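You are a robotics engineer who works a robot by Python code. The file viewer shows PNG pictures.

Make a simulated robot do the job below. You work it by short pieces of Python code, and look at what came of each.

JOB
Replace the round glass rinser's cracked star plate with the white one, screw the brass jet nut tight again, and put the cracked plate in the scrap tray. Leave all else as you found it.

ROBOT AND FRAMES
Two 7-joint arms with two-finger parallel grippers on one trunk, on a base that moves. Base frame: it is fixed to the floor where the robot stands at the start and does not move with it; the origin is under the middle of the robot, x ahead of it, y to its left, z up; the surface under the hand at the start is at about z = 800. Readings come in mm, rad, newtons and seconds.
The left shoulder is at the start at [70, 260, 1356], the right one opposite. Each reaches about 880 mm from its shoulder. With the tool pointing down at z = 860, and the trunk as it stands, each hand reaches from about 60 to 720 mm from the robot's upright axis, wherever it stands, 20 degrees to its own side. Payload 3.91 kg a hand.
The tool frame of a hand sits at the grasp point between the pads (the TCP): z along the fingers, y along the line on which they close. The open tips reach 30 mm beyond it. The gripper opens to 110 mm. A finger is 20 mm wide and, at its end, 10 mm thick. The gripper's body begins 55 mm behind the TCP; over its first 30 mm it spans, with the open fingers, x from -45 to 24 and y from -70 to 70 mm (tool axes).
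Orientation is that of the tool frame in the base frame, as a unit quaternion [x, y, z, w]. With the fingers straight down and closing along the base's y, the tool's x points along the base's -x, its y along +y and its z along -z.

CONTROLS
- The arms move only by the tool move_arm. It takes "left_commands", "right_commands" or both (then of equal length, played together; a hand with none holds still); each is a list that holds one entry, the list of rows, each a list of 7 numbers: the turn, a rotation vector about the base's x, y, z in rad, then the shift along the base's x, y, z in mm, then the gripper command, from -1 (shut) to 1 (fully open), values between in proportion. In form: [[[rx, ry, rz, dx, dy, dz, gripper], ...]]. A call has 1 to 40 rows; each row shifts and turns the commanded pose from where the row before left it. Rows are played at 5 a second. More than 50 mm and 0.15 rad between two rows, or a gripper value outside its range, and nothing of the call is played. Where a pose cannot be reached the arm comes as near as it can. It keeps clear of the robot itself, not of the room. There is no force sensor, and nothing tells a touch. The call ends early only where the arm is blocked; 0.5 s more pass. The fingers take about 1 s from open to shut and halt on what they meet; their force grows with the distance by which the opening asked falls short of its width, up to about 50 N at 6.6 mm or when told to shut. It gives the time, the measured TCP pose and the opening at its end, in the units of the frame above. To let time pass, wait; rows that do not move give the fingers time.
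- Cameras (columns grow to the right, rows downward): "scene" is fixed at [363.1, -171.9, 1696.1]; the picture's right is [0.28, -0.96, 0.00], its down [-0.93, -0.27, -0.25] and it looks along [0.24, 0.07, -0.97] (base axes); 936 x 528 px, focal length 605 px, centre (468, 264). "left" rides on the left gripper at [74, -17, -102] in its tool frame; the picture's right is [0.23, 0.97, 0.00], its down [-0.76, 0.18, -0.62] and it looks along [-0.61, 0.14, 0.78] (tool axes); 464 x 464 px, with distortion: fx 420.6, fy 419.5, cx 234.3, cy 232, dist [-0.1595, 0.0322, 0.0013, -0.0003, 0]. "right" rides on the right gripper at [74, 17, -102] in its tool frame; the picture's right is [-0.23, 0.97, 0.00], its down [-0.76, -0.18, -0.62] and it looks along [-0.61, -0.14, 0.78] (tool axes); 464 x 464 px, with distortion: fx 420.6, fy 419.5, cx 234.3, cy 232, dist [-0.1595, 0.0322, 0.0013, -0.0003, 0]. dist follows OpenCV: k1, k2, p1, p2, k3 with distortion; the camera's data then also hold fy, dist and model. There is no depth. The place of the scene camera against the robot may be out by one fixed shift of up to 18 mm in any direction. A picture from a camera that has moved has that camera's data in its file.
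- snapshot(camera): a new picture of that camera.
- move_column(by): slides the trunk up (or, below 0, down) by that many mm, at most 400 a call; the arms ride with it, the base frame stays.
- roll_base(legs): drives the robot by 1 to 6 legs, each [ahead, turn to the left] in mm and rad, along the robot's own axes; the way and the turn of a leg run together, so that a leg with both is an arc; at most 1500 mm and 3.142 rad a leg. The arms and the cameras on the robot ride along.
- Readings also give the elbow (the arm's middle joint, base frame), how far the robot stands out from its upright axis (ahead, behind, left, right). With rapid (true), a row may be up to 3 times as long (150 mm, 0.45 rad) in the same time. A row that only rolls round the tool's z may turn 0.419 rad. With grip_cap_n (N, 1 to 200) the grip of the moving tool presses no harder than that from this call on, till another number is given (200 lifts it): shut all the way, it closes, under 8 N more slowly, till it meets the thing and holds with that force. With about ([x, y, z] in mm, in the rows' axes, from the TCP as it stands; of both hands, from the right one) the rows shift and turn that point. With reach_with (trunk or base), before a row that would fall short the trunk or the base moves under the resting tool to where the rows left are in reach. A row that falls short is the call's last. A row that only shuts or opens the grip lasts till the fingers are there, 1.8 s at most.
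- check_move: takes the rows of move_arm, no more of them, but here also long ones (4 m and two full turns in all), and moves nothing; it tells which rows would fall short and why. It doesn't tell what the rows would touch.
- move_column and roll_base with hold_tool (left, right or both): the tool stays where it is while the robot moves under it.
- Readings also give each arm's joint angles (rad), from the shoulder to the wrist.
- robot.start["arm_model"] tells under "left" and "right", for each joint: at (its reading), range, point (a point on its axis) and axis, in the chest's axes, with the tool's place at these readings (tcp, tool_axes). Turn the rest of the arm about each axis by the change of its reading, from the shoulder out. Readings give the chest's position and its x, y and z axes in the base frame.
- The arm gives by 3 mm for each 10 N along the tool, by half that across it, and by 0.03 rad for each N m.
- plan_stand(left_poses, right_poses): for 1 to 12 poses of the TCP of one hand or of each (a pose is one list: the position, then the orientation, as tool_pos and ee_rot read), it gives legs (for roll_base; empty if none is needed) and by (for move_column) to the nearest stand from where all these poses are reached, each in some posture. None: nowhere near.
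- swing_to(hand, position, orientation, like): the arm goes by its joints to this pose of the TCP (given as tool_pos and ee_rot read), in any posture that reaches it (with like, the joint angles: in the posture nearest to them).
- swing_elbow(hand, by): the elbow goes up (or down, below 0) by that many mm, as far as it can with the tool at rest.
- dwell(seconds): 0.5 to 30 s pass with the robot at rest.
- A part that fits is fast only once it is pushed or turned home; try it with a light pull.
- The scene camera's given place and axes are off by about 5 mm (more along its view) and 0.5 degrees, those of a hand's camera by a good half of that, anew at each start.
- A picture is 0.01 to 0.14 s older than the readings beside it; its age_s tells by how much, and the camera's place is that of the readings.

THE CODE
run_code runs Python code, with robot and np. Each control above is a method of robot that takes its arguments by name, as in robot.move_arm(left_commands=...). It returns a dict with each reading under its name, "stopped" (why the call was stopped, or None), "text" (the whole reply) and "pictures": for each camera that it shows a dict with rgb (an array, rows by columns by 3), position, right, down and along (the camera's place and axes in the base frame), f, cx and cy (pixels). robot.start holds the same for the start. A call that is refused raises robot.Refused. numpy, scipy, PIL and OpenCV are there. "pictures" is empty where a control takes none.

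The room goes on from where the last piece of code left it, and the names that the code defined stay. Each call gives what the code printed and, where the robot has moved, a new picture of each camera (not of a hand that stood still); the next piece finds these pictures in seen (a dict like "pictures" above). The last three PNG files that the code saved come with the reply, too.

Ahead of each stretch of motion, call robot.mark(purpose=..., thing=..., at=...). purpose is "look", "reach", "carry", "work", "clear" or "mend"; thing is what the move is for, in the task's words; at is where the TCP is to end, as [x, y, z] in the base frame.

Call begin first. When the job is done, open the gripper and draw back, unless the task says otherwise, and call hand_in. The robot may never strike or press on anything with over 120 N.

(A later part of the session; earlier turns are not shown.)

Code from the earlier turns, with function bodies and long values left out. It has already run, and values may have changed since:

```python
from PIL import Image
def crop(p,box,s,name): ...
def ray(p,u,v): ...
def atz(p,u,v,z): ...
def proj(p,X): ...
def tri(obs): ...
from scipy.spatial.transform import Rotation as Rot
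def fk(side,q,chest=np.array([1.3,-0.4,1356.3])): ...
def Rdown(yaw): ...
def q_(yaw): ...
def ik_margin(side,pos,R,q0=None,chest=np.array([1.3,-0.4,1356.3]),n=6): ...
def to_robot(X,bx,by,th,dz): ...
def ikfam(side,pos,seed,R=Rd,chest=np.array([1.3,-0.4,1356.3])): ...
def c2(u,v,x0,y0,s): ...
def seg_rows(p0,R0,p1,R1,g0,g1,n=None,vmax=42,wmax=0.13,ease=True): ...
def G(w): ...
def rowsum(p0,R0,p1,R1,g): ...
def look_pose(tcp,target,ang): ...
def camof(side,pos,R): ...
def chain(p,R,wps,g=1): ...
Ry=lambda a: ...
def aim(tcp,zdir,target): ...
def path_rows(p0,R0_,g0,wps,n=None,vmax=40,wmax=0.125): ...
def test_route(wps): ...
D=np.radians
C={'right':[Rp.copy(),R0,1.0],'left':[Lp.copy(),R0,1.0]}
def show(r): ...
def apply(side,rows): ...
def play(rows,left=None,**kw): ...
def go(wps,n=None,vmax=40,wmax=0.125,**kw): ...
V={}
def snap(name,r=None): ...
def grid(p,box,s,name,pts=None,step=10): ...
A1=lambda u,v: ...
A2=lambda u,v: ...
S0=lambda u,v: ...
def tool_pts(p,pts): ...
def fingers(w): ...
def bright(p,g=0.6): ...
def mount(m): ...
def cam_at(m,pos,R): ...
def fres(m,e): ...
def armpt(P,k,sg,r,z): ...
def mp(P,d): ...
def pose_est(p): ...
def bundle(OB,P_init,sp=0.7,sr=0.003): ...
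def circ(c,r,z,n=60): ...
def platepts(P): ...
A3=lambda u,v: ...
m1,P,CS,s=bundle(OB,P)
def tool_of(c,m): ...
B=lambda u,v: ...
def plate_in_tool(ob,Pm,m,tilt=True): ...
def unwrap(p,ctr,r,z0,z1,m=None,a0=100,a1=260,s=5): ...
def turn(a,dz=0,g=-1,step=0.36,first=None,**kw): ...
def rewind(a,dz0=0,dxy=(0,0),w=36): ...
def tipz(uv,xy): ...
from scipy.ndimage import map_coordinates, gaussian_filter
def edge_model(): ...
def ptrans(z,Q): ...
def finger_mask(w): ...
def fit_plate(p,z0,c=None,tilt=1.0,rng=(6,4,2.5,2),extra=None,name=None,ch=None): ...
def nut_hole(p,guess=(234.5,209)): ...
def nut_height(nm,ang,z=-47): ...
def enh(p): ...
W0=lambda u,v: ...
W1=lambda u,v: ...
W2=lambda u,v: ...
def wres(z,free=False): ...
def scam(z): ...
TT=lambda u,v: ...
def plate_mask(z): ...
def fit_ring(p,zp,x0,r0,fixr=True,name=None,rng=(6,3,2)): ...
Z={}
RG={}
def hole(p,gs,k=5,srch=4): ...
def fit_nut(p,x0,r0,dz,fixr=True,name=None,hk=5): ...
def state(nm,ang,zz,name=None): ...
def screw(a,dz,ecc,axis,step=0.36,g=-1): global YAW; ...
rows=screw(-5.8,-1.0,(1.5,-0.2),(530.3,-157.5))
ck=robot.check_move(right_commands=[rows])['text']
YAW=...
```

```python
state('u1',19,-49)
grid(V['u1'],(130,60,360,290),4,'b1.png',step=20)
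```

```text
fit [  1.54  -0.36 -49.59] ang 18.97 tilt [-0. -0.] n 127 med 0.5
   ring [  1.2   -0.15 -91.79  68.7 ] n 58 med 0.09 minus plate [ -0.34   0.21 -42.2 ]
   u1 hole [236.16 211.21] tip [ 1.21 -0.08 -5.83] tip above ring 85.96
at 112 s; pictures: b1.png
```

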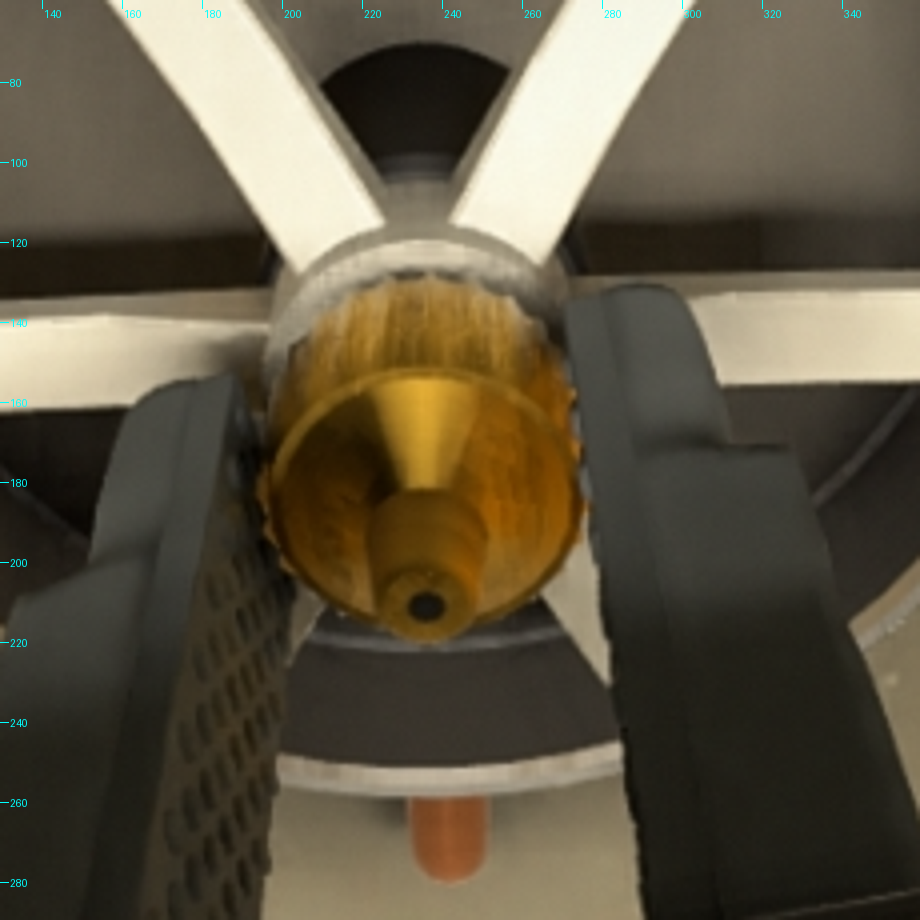

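```python
def back(a,to):
    global YAW
    p=C['right'][0]; n=int(np.ceil(abs(a)/0.41)); d=np.array(to)-p; YAW+=a
    return [[0,0,0,0,0,float(d[2]),G(36)]]+[[0,0,0,0,0,0,G(36)]]*(abs(d[2])>0.01)+[[0,0,a/n,float(d[0]/n),float(d[1]/n),0,G(36)]]*n+[[0,0,0,0,0,0,-1]]
r=play(back(5.8,[530.3,-157.3,895.6]));p=snap('v0')
r=play(turn(-5.8,-1.9));YAW-=5.8;p=snap('v1')
r=play(back(5.8,C['right'][0]+[0,0,0]));p=snap('x0')
r=play(turn(-5.8,-1.7));YAW-=5.8;p=snap('x1')
```

```text
Traceback (most recent call last):
  File "code68", line 6, in <module>
    r=play(back(5.8,[530.3,-157.3,895.6]));p=snap('v0')
           ~~~~^^^^^^^^^^^^^^^^^^^^^^^^^^
  File "code68", line 5, in back
    return [[0,0,0,0,0,float(d[2]),G(36)]]+[[0,0,0,0,0,0,G(36)]]*(abs(d[2])>0.01)+[[0,0,a/n,float(d[0]/n),float(d[1]/n),0,G(36)]]*n+[[0,0,0,0,0,0,-1]]
                                           ~~~~~~~~~~~~~~~~~~~~~^^~~~~~~~~~~~~~~~
TypeError: can't multiply sequence by non-int of type 'numpy.bool'
at 112 s; pictures: none, as the robot has not moved
```

```python
for nm,a,zz in (('v0',46.4,-47.8),('v1',19,-46.5),('x0',46.4,-46),('x1',19,-44.5)): state(nm,a,zz)
grid(V['x1'],(130,60,360,290),4,'b1.png',step=20)
```

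```text
Traceback (most recent call last):
  File "code69", line 2, in <module>
    for nm,a,zz in (('v0',46.4,-47.8),('v1',19,-46.5),('x0',46.4,-46),('x1',19,-44.5)): state(nm,a,zz)
                                                                                        ~~~~~^^^^^^^^^
  File "code65", line 3, in state
    Z[nm]=fit_plate(V[nm],[0,0,zz,D(ang),0,0],tilt=1e4);RG[nm]=fit_ring(V[nm],Z[nm],Z[nm][:3]+[0,0,-42],68.7,name=name)
                    ~^^^^
KeyError: 'v0'
at 112 s; pictures: none, as the robot has not moved
```

```python
YAW=0.05
def back(a,to):
    global YAW
    p=C['right'][0]; n=int(np.ceil(abs(a)/0.41)); d=np.array(to)-p
    rows=[[0,0,0,0,0,0,G(36)]]+[[0,0,a/n,float(d[0]/n),float(d[1]/n),float(d[2]/n),G(36)]]*n+[[0,0,0,0,0,0,-1]]
    YAW+=a
    return rows
r=play(back(5.8,[530.3,-157.3,895.6]));p=snap('v0')
r=play(turn(-5.8,-1.6));YAW-=5.8;p=snap('v1')
r=play(back(5.8,C['right'][0]+[0,0,0.2]));p=snap('x0')
r=play(turn(-5.8,-1.6));YAW-=5.8;p=snap('x1')
for nm,a,zz in (('v0',46.4,-47.8),('v1',19,-46.5),('x0',46.4,-46),('x1',19,-44.5)): state(nm,a,zz)
grid(V['x1'],(130,60,360,290),4,'b1.png',step=20)
```

```text
t 116.3 stopped None pos [531.3, -157.7, 897.7] w 26.5
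  cmd [ 530.3 -157.3  895.6] err [ 1.  -0.4  2.1] roterr [-0.    -0.     0.008] q [1.805, 0.236, -2.292, 1.681, -0.888, 0.157, -2.873] chest [1.1, 0.4, 1237.6]
t 120.3 stopped None pos [531.6, -158.5, 895.9] w 26.4
  cmd [ 530.3 -157.3  894. ] err [ 1.3 -1.2  1.9] roterr [ 0.004 -0.004  0.004] q [1.585, 0.349, -1.874, 1.62, -1.267, -0.003, 2.786] chest [1.0, 0.7, 1237.2]
t 124.7 stopped None pos [532.2, -159.7, 895.8] w 26.2
  cmd [ 530.3 -157.3  894.2] err [ 1.9 -2.4  1.6] roterr [ 0.006 -0.001  0.008] q [1.813, 0.232, -2.309, 1.681, -0.869, 0.166, -2.868] chest [0.4, -0.4, 1235.1]
t 128.8 stopped None pos [531.9, -158.4, 893.9] w 26.2
  cmd [ 530.3 -157.3  892.6] err [ 1.6 -1.1  1.3] roterr [ 0.002 -0.002 -0.002] q [1.583, 0.347, -1.878, 1.614, -1.264, -0.002, 2.787] chest [-0.6, 0.2, 1235.9]
fit [ -0.78  -0.23 -47.74] ang 46.38 tilt [ 0. -0.] n 141 med 0.41
   ring [ -0.95  -0.24 -90.19  68.7 ] n 53 med 0.11 minus plate [ -0.18  -0.01 -42.44]
   v0 hole [234.6  208.35] tip [-0.91 -0.06 -4.42] tip above ring 85.77
fit [ -0.63  -0.42 -46.57] ang 18.98 tilt [-0. -0.] n 124 med 0.5
   ring [ -0.96  -0.37 -88.85  68.7 ] n 56 med 0.1 minus plate [ -0.33   0.05 -42.28]
   v1 hole [234.81 208.59] tip [-0.87 -0.01 -4.33] tip above ring 84.51
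fit [ -1.01  -0.28 -46.11] ang 46.37 tilt [-0. -0.] n 142 med 0.49
   ring [ -1.05  -0.4  -88.57  68.7 ] n 52 med 0.1 minus plate [ -0.04  -0.12 -42.47]
   x0 hole [234.46 207.85] tip [-0.98 -0.09 -4.59] tip above ring 83.98
fit [ -1.01  -0.43 -44.95] ang 19.27 tilt [-0. -0.] n 124 med 0.5
   ring [ -1.24  -0.42 -87.24  68.7 ] n 56 med 0.1 minus plate [ -0.23   0.   -42.29]
   x1 hole [234.64 207.77] tip [-1.14  0.   -4.39] tip above ring 82.84
at 129 s; pictures: scene, right, b1.png
```

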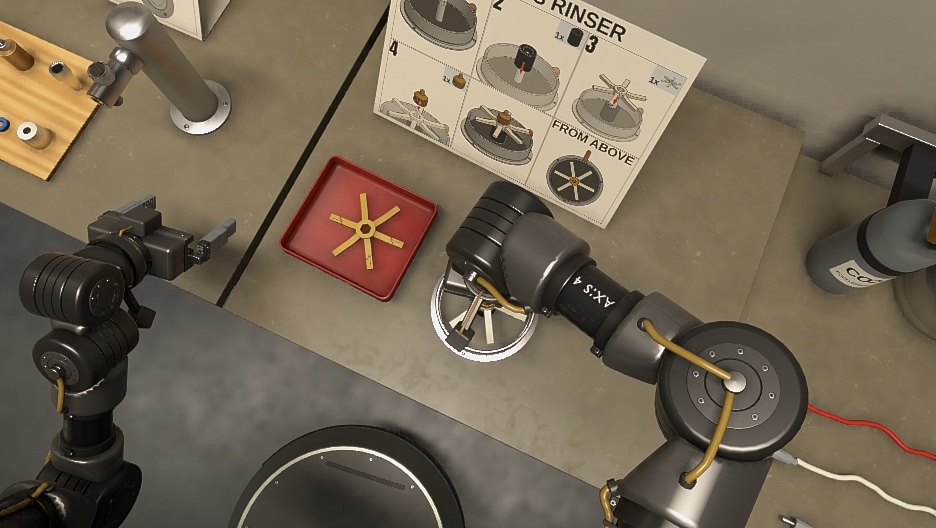

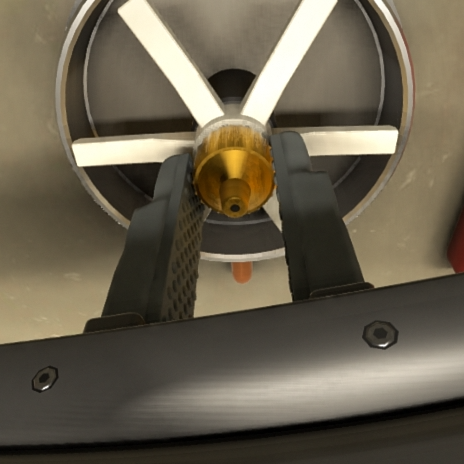

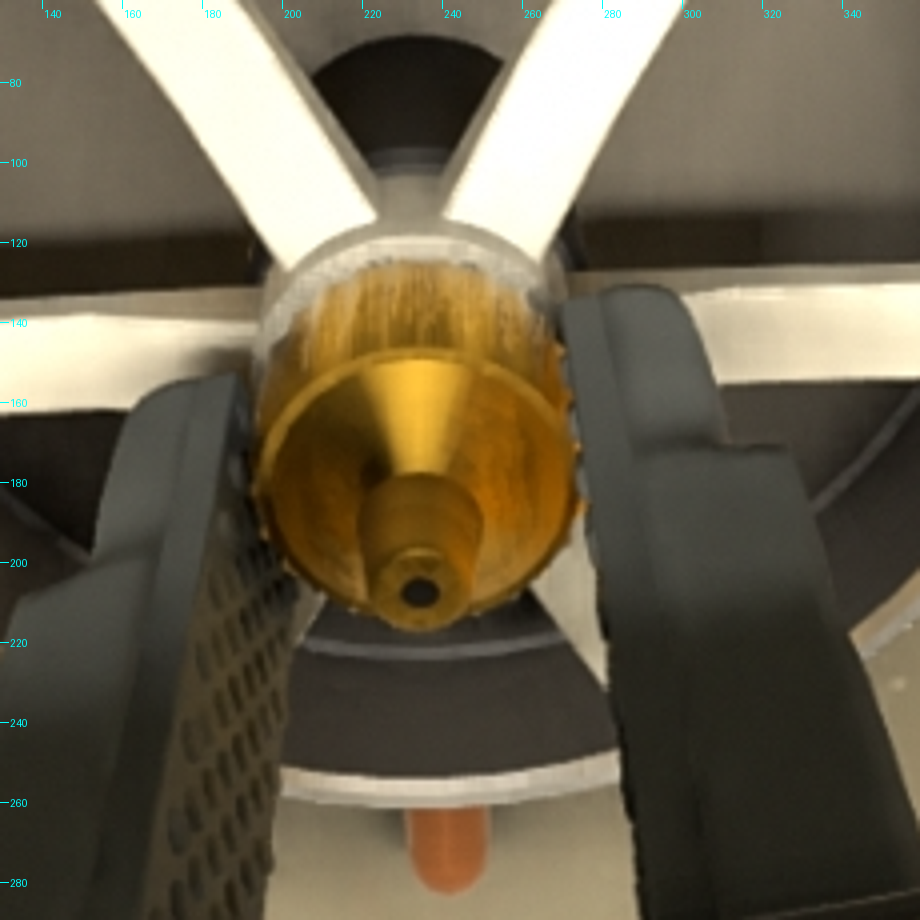

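```python
r=play(back(5.8,C['right'][0]+[-0.2,0,0.2]));p=snap('y0')
r=play(turn(-5.8,-1.5));YAW-=5.8;p=snap('y1')
for nm,a,zz in (('y0',46.4,-45),('y1',19,-43.5)): state(nm,a,zz)
ims=[Image.fromarray(bright(V[nm],0.8)['rgb']).crop((180,100,290,230)).resize((660,780),Image.BICUBIC) for nm in ('b3','y0','y1')]
Image.fromarray(np.hstack(ims)).save('bb.png')
```

```text
t 133.3 stopped None pos [532.8, -158.5, 895.4] w 26.1
  cmd [ 530.1 -157.3  892.8] err [ 2.7 -1.2  2.6] roterr [-0.002  0.002  0.002] q [1.813, 0.222, -2.321, 1.674, -0.862, 0.171, -2.859] chest [-0.5, -0.3, 1235.8]
t 137.4 stopped None pos [533.4, -158.2, 893.9] w 26.4
  cmd [ 530.1 -157.3  891.3] err [ 3.3 -0.9  2.6] roterr [ 0.002  0.    -0.002] q [1.585, 0.346, -1.883, 1.614, -1.26, 0.002, 2.791] chest [0.4, 0.9, 1236.2]
fit [ -0.98  -0.09 -44.99] ang 46.67 tilt [ 0. -0.] n 142 med 0.51
   ring [ -0.97   0.16 -87.4   68.7 ] n 52 med 0.1 minus plate [  0.02   0.25 -42.41]
   y0 hole [234.03 207.43] tip [-1.05 -0.2  -4.74] tip above ring 82.66
fit [ -0.92  -0.38 -43.75] ang 19.37 tilt [-0. -0.] n 124 med 0.51
   ring [ -1.05  -0.31 -85.98  68.7 ] n 56 med 0.1 minus plate [ -0.13   0.06 -42.24]
   y1 hole [234.57 207.66] tip [-0.99 -0.05 -4.67] tip above ring 81.31
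at 137 s; pictures: scene, bb.png
```

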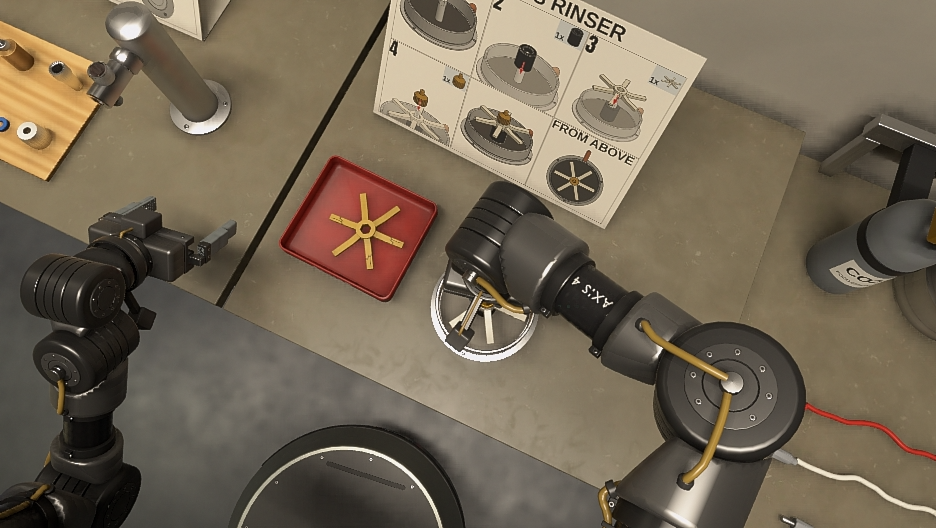

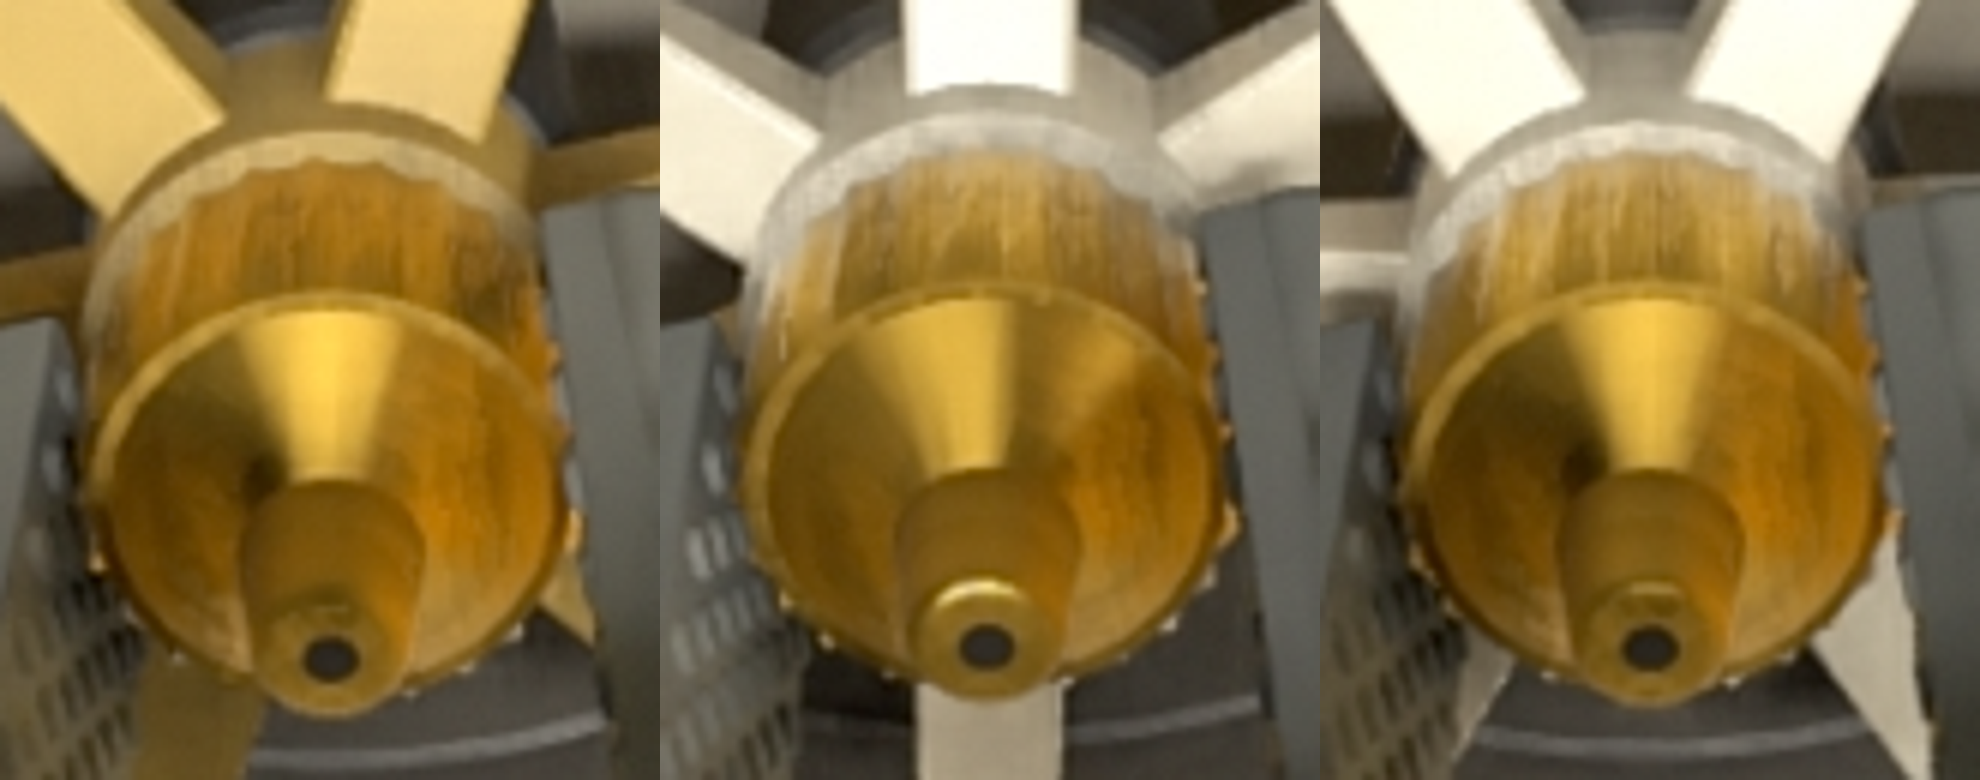

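```python
def lag(r): return (Rot.from_quat(r['right_ee_rot'])*C['right'][1].inv()).as_rotvec()[2]
r=play(back(4.0,C['right'][0]+[-0.3,0,0.2]));p=snap('z0')
r=play(turn(-1.6,-0.5,step=0.33));YAW-=1.6;p=snap('z1');k=1
while lag(r)<0.016 and k<4:
    r=play([[0,0,-0.125,0,0,-0.03,-1]]*2);YAW-=0.25;k+=1;p=snap('z%d'%k)
print('yaw',YAW,k)
ims=[Image.fromarray(bright(V['z%d'%i],0.8)['rgb']).crop((180,100,290,230)).resize((440,520),Image.BICUBIC) for i in range(k+1)]
Image.fromarray(np.hstack(ims)).save('bb.png')
```

```text
t 140.7 stopped None pos [530.4, -157.7, 893.6] w 26.7
  cmd [ 529.8 -157.3  891.5] err [ 0.6 -0.4  2.1] roterr [-0.    -0.     0.003] q [1.773, 0.258, -2.234, 1.672, -0.946, 0.136, -1.091] chest [-0.2, 1.5, 1234.0]
t 142.3 stopped None pos [530.7, -157.2, 892.7] w 26.7
  cmd [ 529.8 -157.3  891. ] err [0.9 0.1 1.7] roterr [-0.    -0.     0.013] q [1.637, 0.325, -1.984, 1.63, -1.175, 0.042, 0.41] chest [0.5, 1.1, 1237.3]
t 143.0 stopped None pos [530.7, -157.2, 892.7] w 26.7
  cmd [ 529.8 -157.3  890.9] err [0.9 0.1 1.8] roterr [-0.    -0.     0.011] q [1.625, 0.33, -1.962, 1.628, -1.194, 0.033, 0.654] chest [0.7, 1.3, 1237.1]
t 143.8 stopped None pos [530.8, -157.1, 892.6] w 26.7
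  cmd [ 529.8 -157.3  890.9] err [1.  0.2 1.7] roterr [0.004 0.002 0.012] q [1.604, 0.339, -1.923, 1.621, -1.225, 0.016, 0.888] chest [0.5, 1.6, 1237.3]
t 144.6 stopped None pos [530.9, -157.2, 892.6] w 26.7
  cmd [ 529.8 -157.3  890.8] err [1.1 0.1 1.8] roterr [0.005 0.003 0.015] q [1.597, 0.339, -1.916, 1.616, -1.229, 0.012, 1.129] chest [-1.0, 0.3, 1238.4]
yaw 1.6999999999999997 4
at 145 s; pictures: scene, right
```

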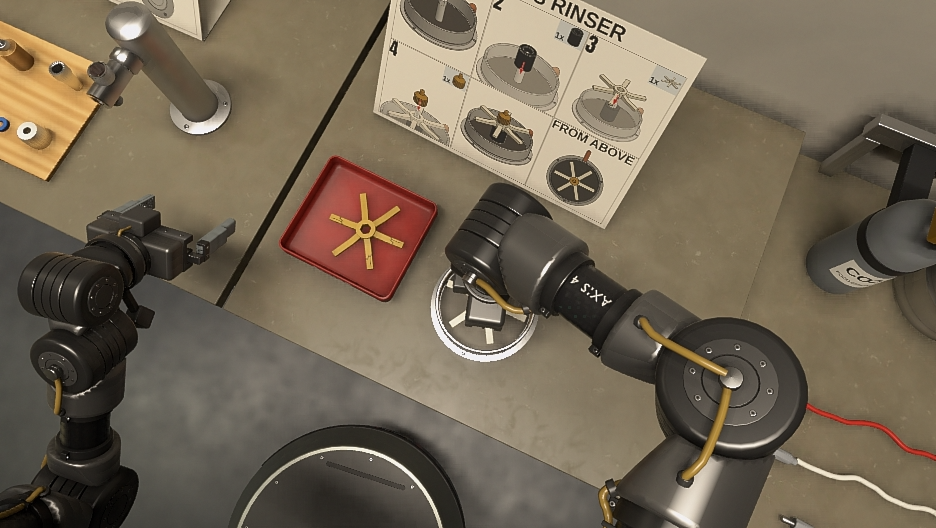

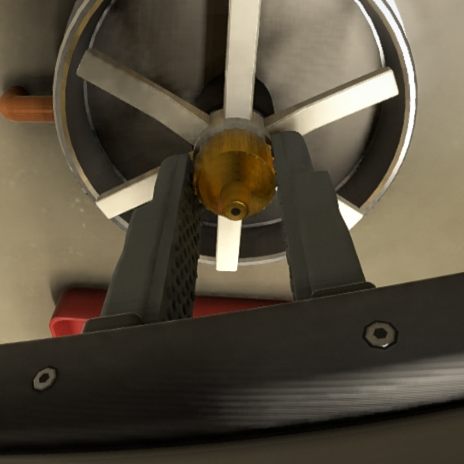

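```python
yw=[4.05,2.45,2.2,1.95,1.7]
for i in range(5):
    a=(22.2-np.degrees(yw[i]))%60
    state('z%d'%i,a,-43.5)
ims=[np.array(Image.fromarray(bright(V['z%d'%i],0.7)['rgb']).crop((182,110,288,228)).resize((636,708),Image.BICUBIC)) for i in range(5)]
ims.append(np.array(Image.fromarray(bright(V['c1'],0.7)['rgb']).crop((182,110,288,228)).resize((636,708),Image.BICUBIC)))
Image.fromarray(np.vstack([np.hstack(ims[:3]),np.hstack(ims[3:])])).save('zz.png')
```

```text
fit [ -2.45   0.77 -38.88] ang 29.87 tilt [ 0. -0.] n 128 med 0.23
   ring [ -0.13  -0.2  -85.81  68.7 ] n 49 med 0.11 minus plate [  2.32  -0.97 -46.93]
   z0 hole [235.29 211.15] tip [-0.09 -0.04 -4.08] tip above ring 81.73
fit [ -0.54   0.35 -42.06] ang 0.82 tilt [-0.  0.] n 127 med 0.33
   ring [ -0.22  -0.13 -85.38  68.7 ] n 52 med 0.1 minus plate [  0.32  -0.48 -43.32]
   z1 hole [234.58 212.22] tip [-0.24 -0.23 -3.4 ] tip above ring 81.98
fit [ -0.28  -0.36 -43.48] ang 15.47 tilt [ 0. -0.] n 111 med 0.36
   ring [ -0.29  -0.11 -85.4   68.7 ] n 56 med 0.1 minus plate [ -0.01   0.24 -41.92]
   z2 hole [235.35 211.15] tip [-0.26  0.01 -3.84] tip above ring 81.56
fit [ -0.36  -0.26 -43.14] ang 29.41 tilt [ 0. -0.] n 132 med 0.22
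   ring [ -0.29  -0.11 -85.42  68.7 ] n 41 med 0.1 minus plate [  0.07   0.15 -42.28]
   z3 hole [235.44 211.03] tip [-0.25  0.04 -3.9 ] tip above ring 81.51
fit [ -0.41  -0.35 -42.95] ang 43.22 tilt [0. 0.] n 144 med 0.43
   ring [ -0.47  -0.09 -85.51  68.7 ] n 36 med 0.1 minus plate [ -0.07   0.26 -42.55]
   z4 hole [235.28 211.1 ] tip [-0.45  0.04 -3.61] tip above ring 81.9
at 145 s; pictures: zz.png
```

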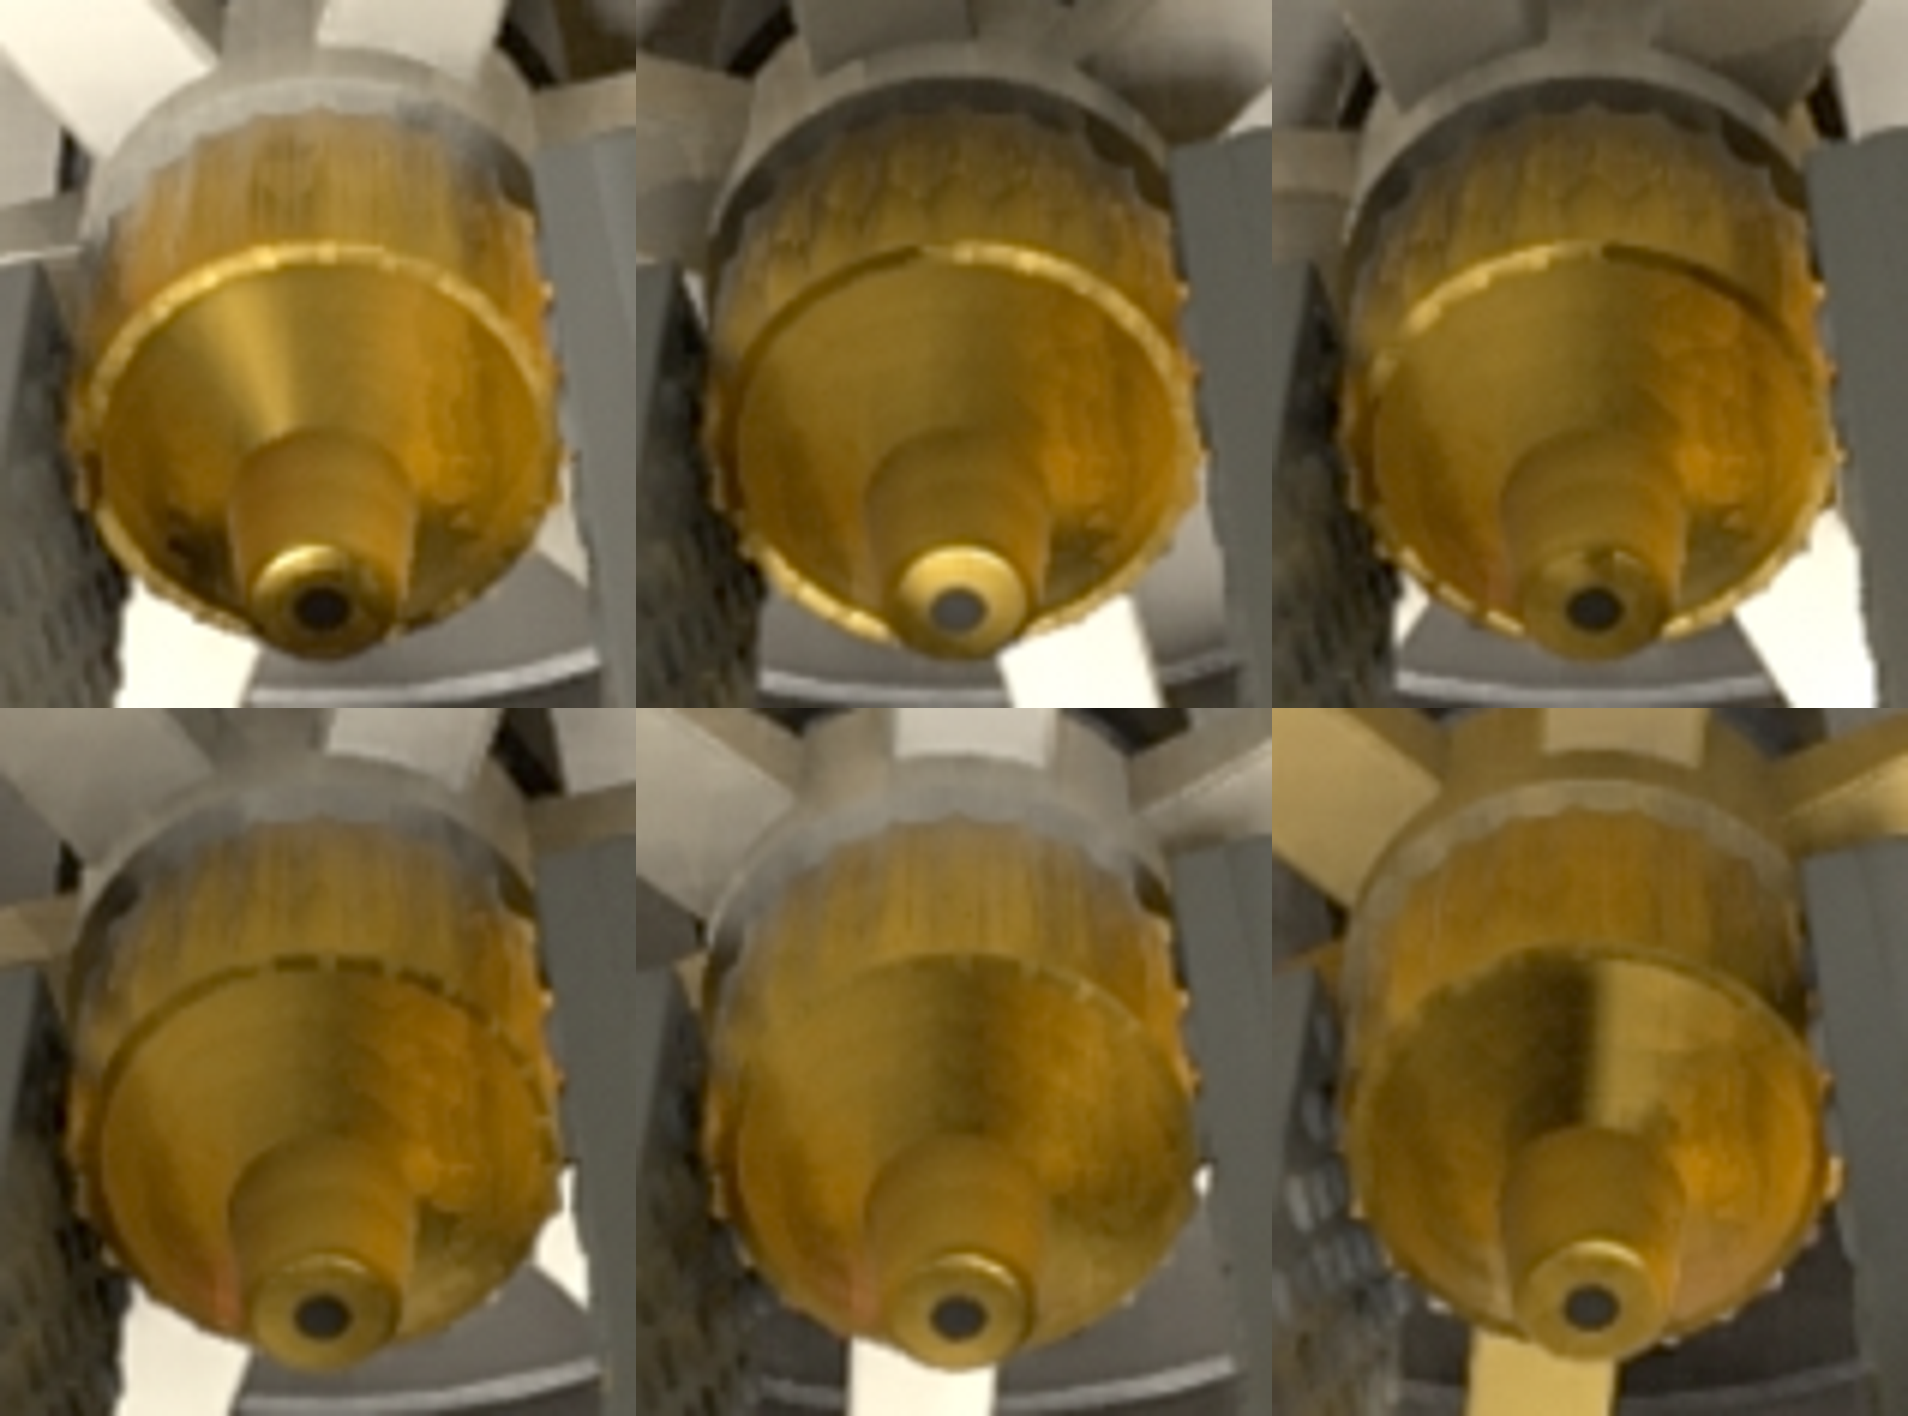

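```python
k0=k
while k<k0+2:
    r=play([[0,0,-0.15,0,0,-0.04,-1]]*2);YAW-=0.3;k+=1;p=snap('z%d'%k);yw.append(YAW)
    if lag(r)>0.024: break
print('yaw',YAW,k)
ims=[np.array(Image.fromarray(bright(V['z%d'%i],0.7)['rgb']).crop((182,110,288,228)).resize((636,708),Image.BICUBIC)) for i in range(k0,k+1)]
Image.fromarray(np.hstack(ims)).save('zy.png')
```

```text
t 145.4 stopped None pos [531.0, -157.2, 892.5] w 26.7
  cmd [ 529.8 -157.3  890.7] err [1.2 0.1 1.8] roterr [ 0.004 -0.002  0.014] q [1.623, 0.337, -1.955, 1.635, -1.196, 0.026, 1.45] chest [0.1, 1.9, 1236.1]
t 146.1 stopped None pos [531.0, -157.4, 892.5] w 26.7
  cmd [ 529.8 -157.3  890.7] err [ 1.2 -0.1  1.8] roterr [ 0.003 -0.001  0.016] q [1.595, 0.342, -1.908, 1.623, -1.237, 0.007, 1.733] chest [0.1, 0.1, 1235.6]
yaw 1.0999999999999996 6
at 146 s; pictures: scene, right, zy.png
```

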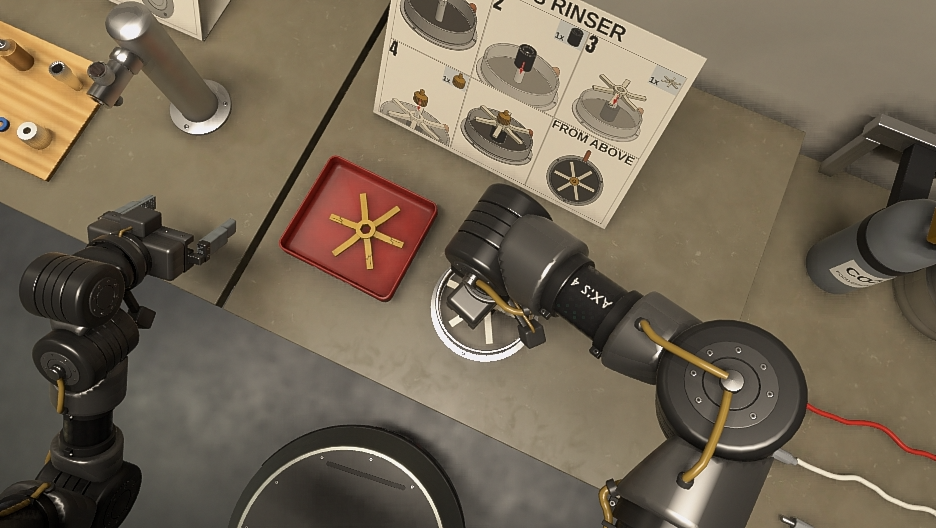

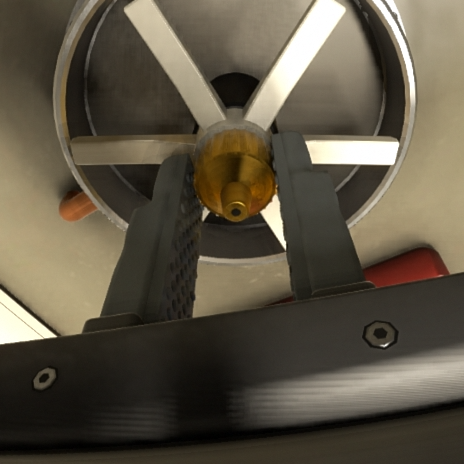

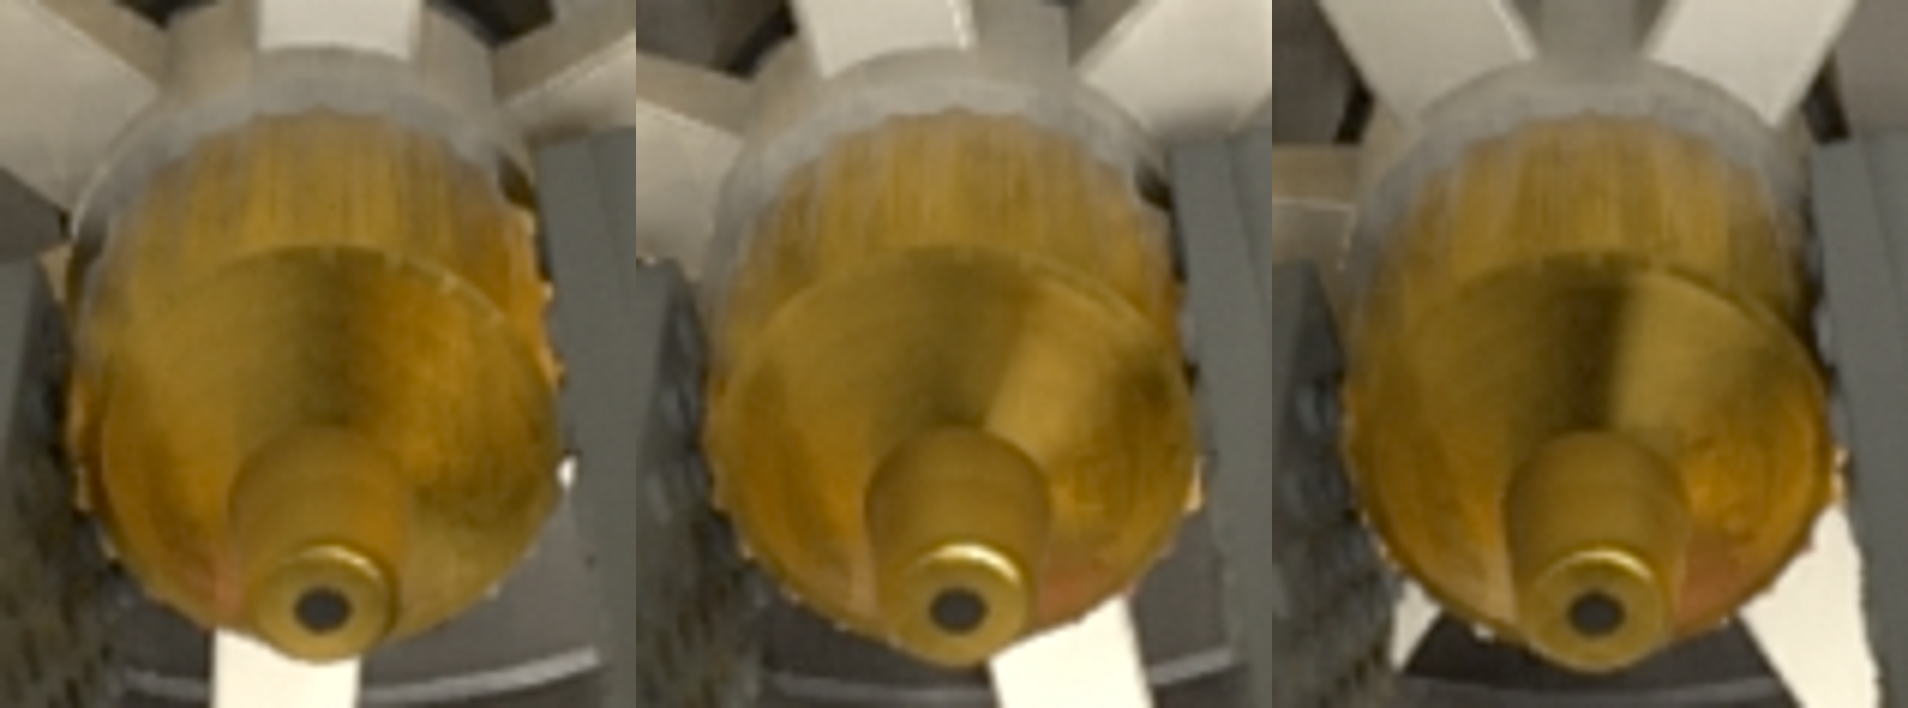

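```python
us=[]
for i in range(0,7):
    nm='z%d'%i
    if i>=5: state(nm,(21.2-np.degrees(yw[i]))%60,-43)
    u=unwrap(V[nm],[-0.3,0.0],13.3,-39,-16,s=6)[::3].astype(float).mean(2)
    u=u-gaussian_filter(u,(2,25)); us.append(u)
Image.fromarray(np.clip(128+9*np.vstack(us),0,255).astype(np.uint8)).save('zy.png')
for i in range(6):
    a=us[i][25:110,150:700].mean(0);b=us[i+1][25:110].mean(0)
    a=a-gaussian_filter(a,10);b=b-gaussian_filter(b,10)
    cc=[np.corrcoef(a,b[150+s_:700+s_])[0,1] for s_ in range(-140,141)]
    j=np.argsort(cc)[::-1];print(i,i+1,'best shift deg',(j[0]-140)/6,round(cc[j[0]],2),'at0',round(max(cc[137:144]),2),'at step',round(max(cc[140+80:140+110]),2),round(max(cc[140-110:140-80]),2))
```

```text
fit [ -0.32  -0.34 -43.02] ang 0.2 tilt [-0.  0.] n 143 med 0.41
   ring [ -0.37  -0.18 -85.47  68.7 ] n 41 med 0.19 minus plate [ -0.05   0.16 -42.45]
   z5 hole [235.02 211.17] tip [-0.34 -0.07 -3.74] tip above ring 81.73
fit [  0.15  -0.38 -43.01] ang 16.78 tilt [-0. -0.] n 126 med 0.5
   ring [  0.09  -0.23 -85.34  68.7 ] n 45 med 0.1 minus plate [ -0.06   0.15 -42.33]
   z6 hole [235.39 211.85] tip [ 0.12 -0.06 -4.03] tip above ring 81.31
0 1 best shift deg 11.833333333333334 0.31 at0 -0.07 at step 0.03 0.08
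1 2 best shift deg 0.0 0.91 at0 0.91 at step 0.36 0.36
2 3 best shift deg 0.0 0.76 at0 0.76 at step 0.44 0.34
3 4 best shift deg -0.16666666666666666 0.76 at0 0.76 at step 0.47 0.35
4 5 best shift deg 16.166666666666668 0.35 at0 0.05 at step 0.35 0.11
5 6 best shift deg -3.3333333333333335 0.3 at0 -0.14 at step 0.13 0.24
at 146 s; pictures: zy.png
```

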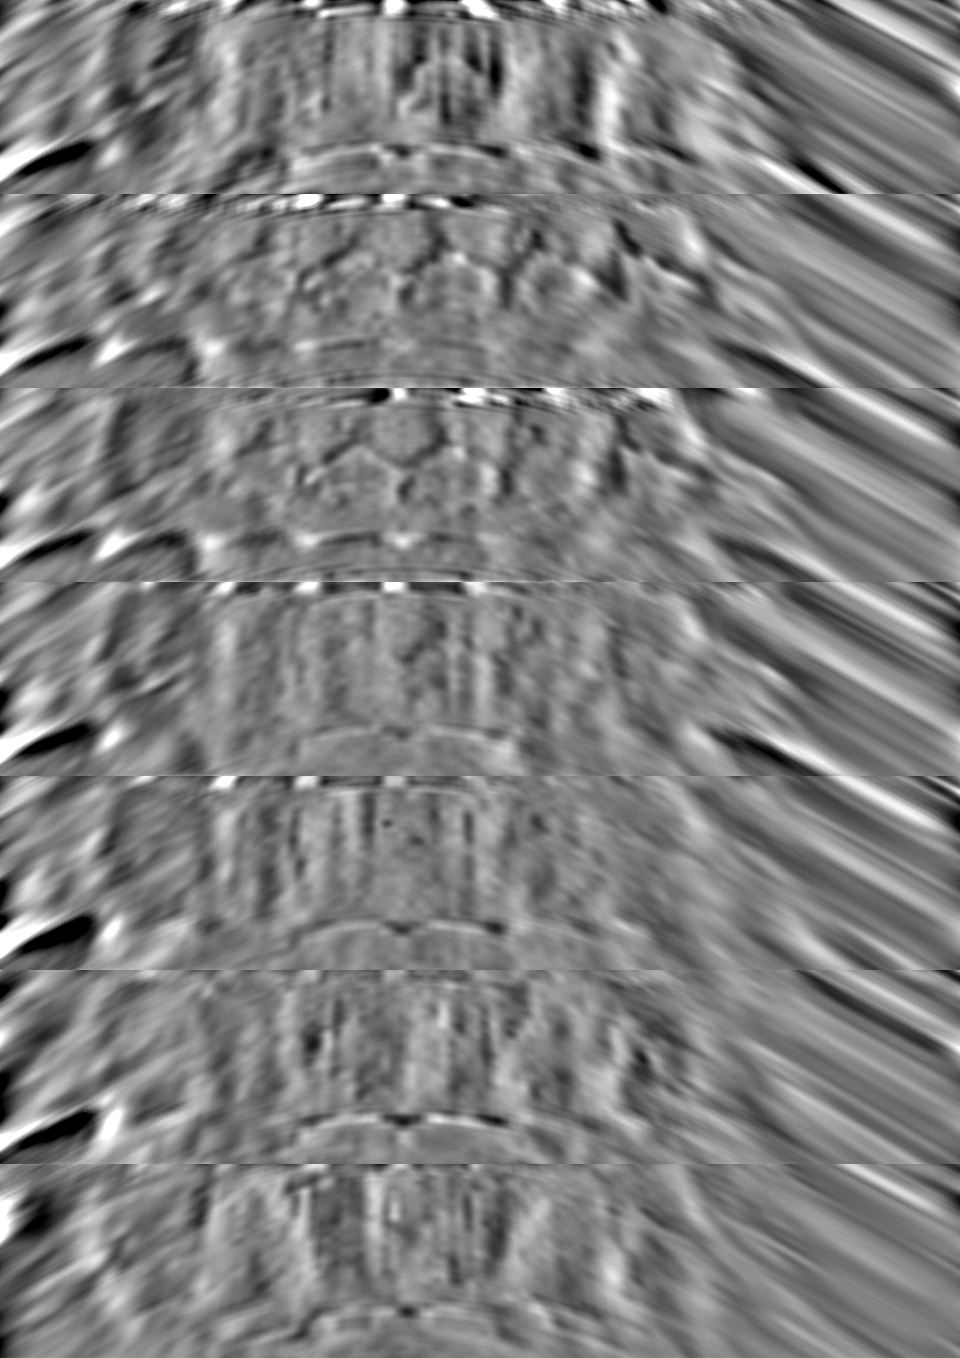

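```python
k0=k
while k<k0+2:
    r=play([[0,0,-0.2,0,0,-0.04,-1]]*2);YAW-=0.4;k+=1;p=snap('z%d'%k);yw.append(YAW)
    if lag(r)>0.024: break
print('yaw',YAW,k)
ims=[np.array(Image.fromarray(bright(V['z%d'%i],0.7)['rgb']).crop((182,110,288,228)).resize((636,708),Image.BICUBIC)) for i in range(k0,k+1)]
Image.fromarray(np.hstack(ims)).save('zy.png')
```

```text
t 147.0 stopped None pos [530.4, -158.9, 892.1] w 26.3
  cmd [ 529.8 -157.3  890.6] err [ 0.6 -1.6  1.5] roterr [0.004 0.001 0.015] q [1.602, 0.34, -1.922, 1.621, -1.227, 0.016, 2.135] chest [-0.3, 0.1, 1235.6]
t 147.9 stopped None pos [530.6, -158.7, 892.1] w 26.3
  cmd [ 529.8 -157.3  890.5] err [ 0.8 -1.4  1.6] roterr [0.001 0.004 0.013] q [1.625, 0.332, -1.962, 1.627, -1.196, 0.037, 2.55] chest [0.4, 0.5, 1235.2]
yaw 0.2999999999999996 8
at 148 s; pictures: scene, right, zy.png
```

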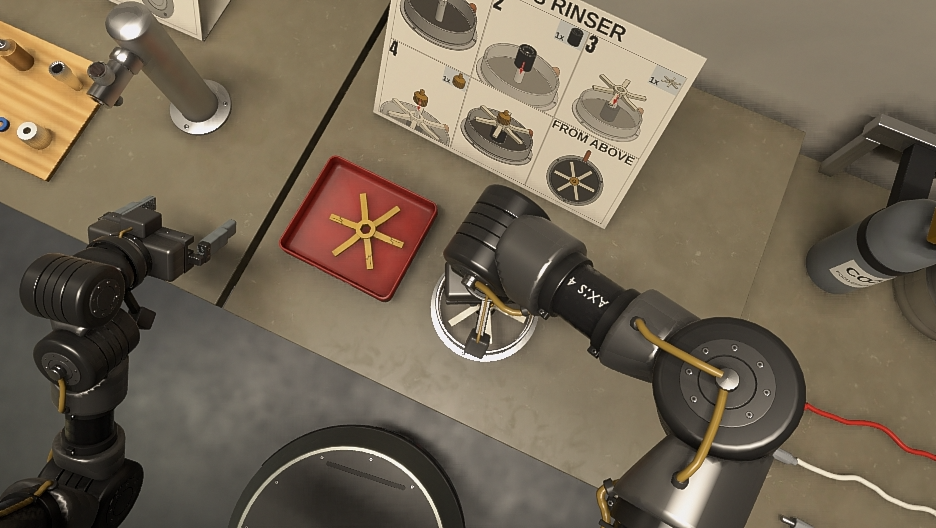

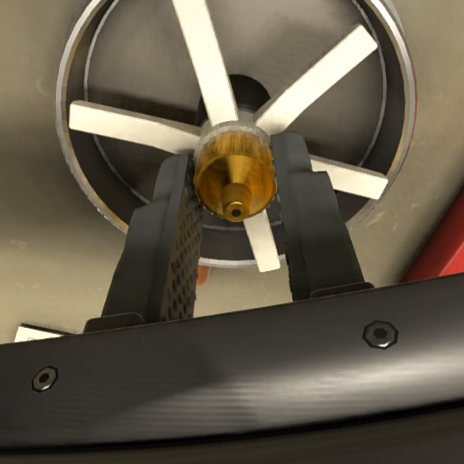

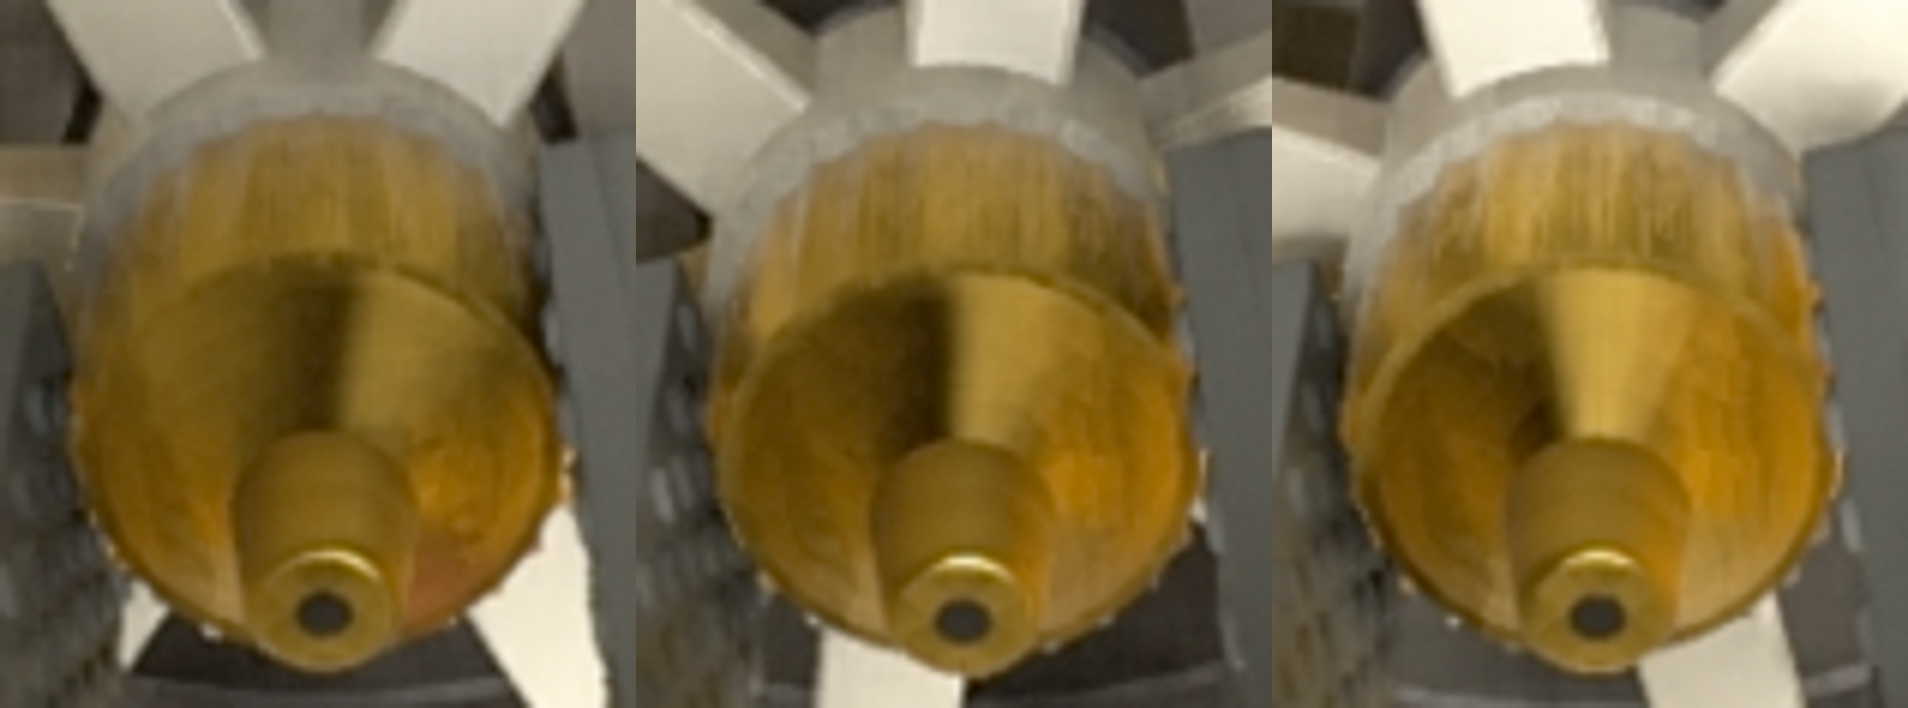

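```python
us=[]
for i in (4,5,6,7,8):
    nm='z%d'%i
    if i>=7: state(nm,(20.5-np.degrees(yw[i]))%60,-43)
    print(nm,'plate world angle',((np.degrees(Z[nm][3]+yw[i]+(V[nm]['R']*V[nm]['cmd'][1].inv()).as_rotvec()[2]))%60).round(2))
    h=hole(V[nm],(235.5,211));c=cam_at(m1,[0,0,0],Rdown(0));t=atz(c,*h,-3.9)
    u=unwrap(V[nm],t[:2],13.6,-39,-14,s=6)[::2]; us.append(u)
im=np.vstack(us).copy(); im[:,400]=[0,255,255]
Image.fromarray(im).save('zy.png')
```

```text
z4 plate world angle 21.49
z5 plate world angle 21.19
z6 plate world angle 20.7
fit [  0.71  -0.42 -42.82] ang 39.33 tilt [-0. -0.] n 144 med 0.4
   ring [  0.76  -0.55 -85.17  68.7 ] n 49 med 0.1 minus plate [  0.05  -0.14 -42.34]
   z7 hole [235.99 213.1 ] tip [ 0.87 -0.05 -4.38] tip above ring 80.78
z7 plate world angle 20.29
fit [  0.72  -0.33 -43.02] ang 1.83 tilt [-0. -0.] n 147 med 0.57
   ring [  0.95  -0.36 -85.03  68.7 ] n 55 med 0.1 minus plate [  0.23  -0.03 -42.02]
   z8 hole [235.78 212.49] tip [ 1.   -0.14 -4.89] tip above ring 80.14
z8 plate world angle 19.78
at 148 s; pictures: zy.png
```

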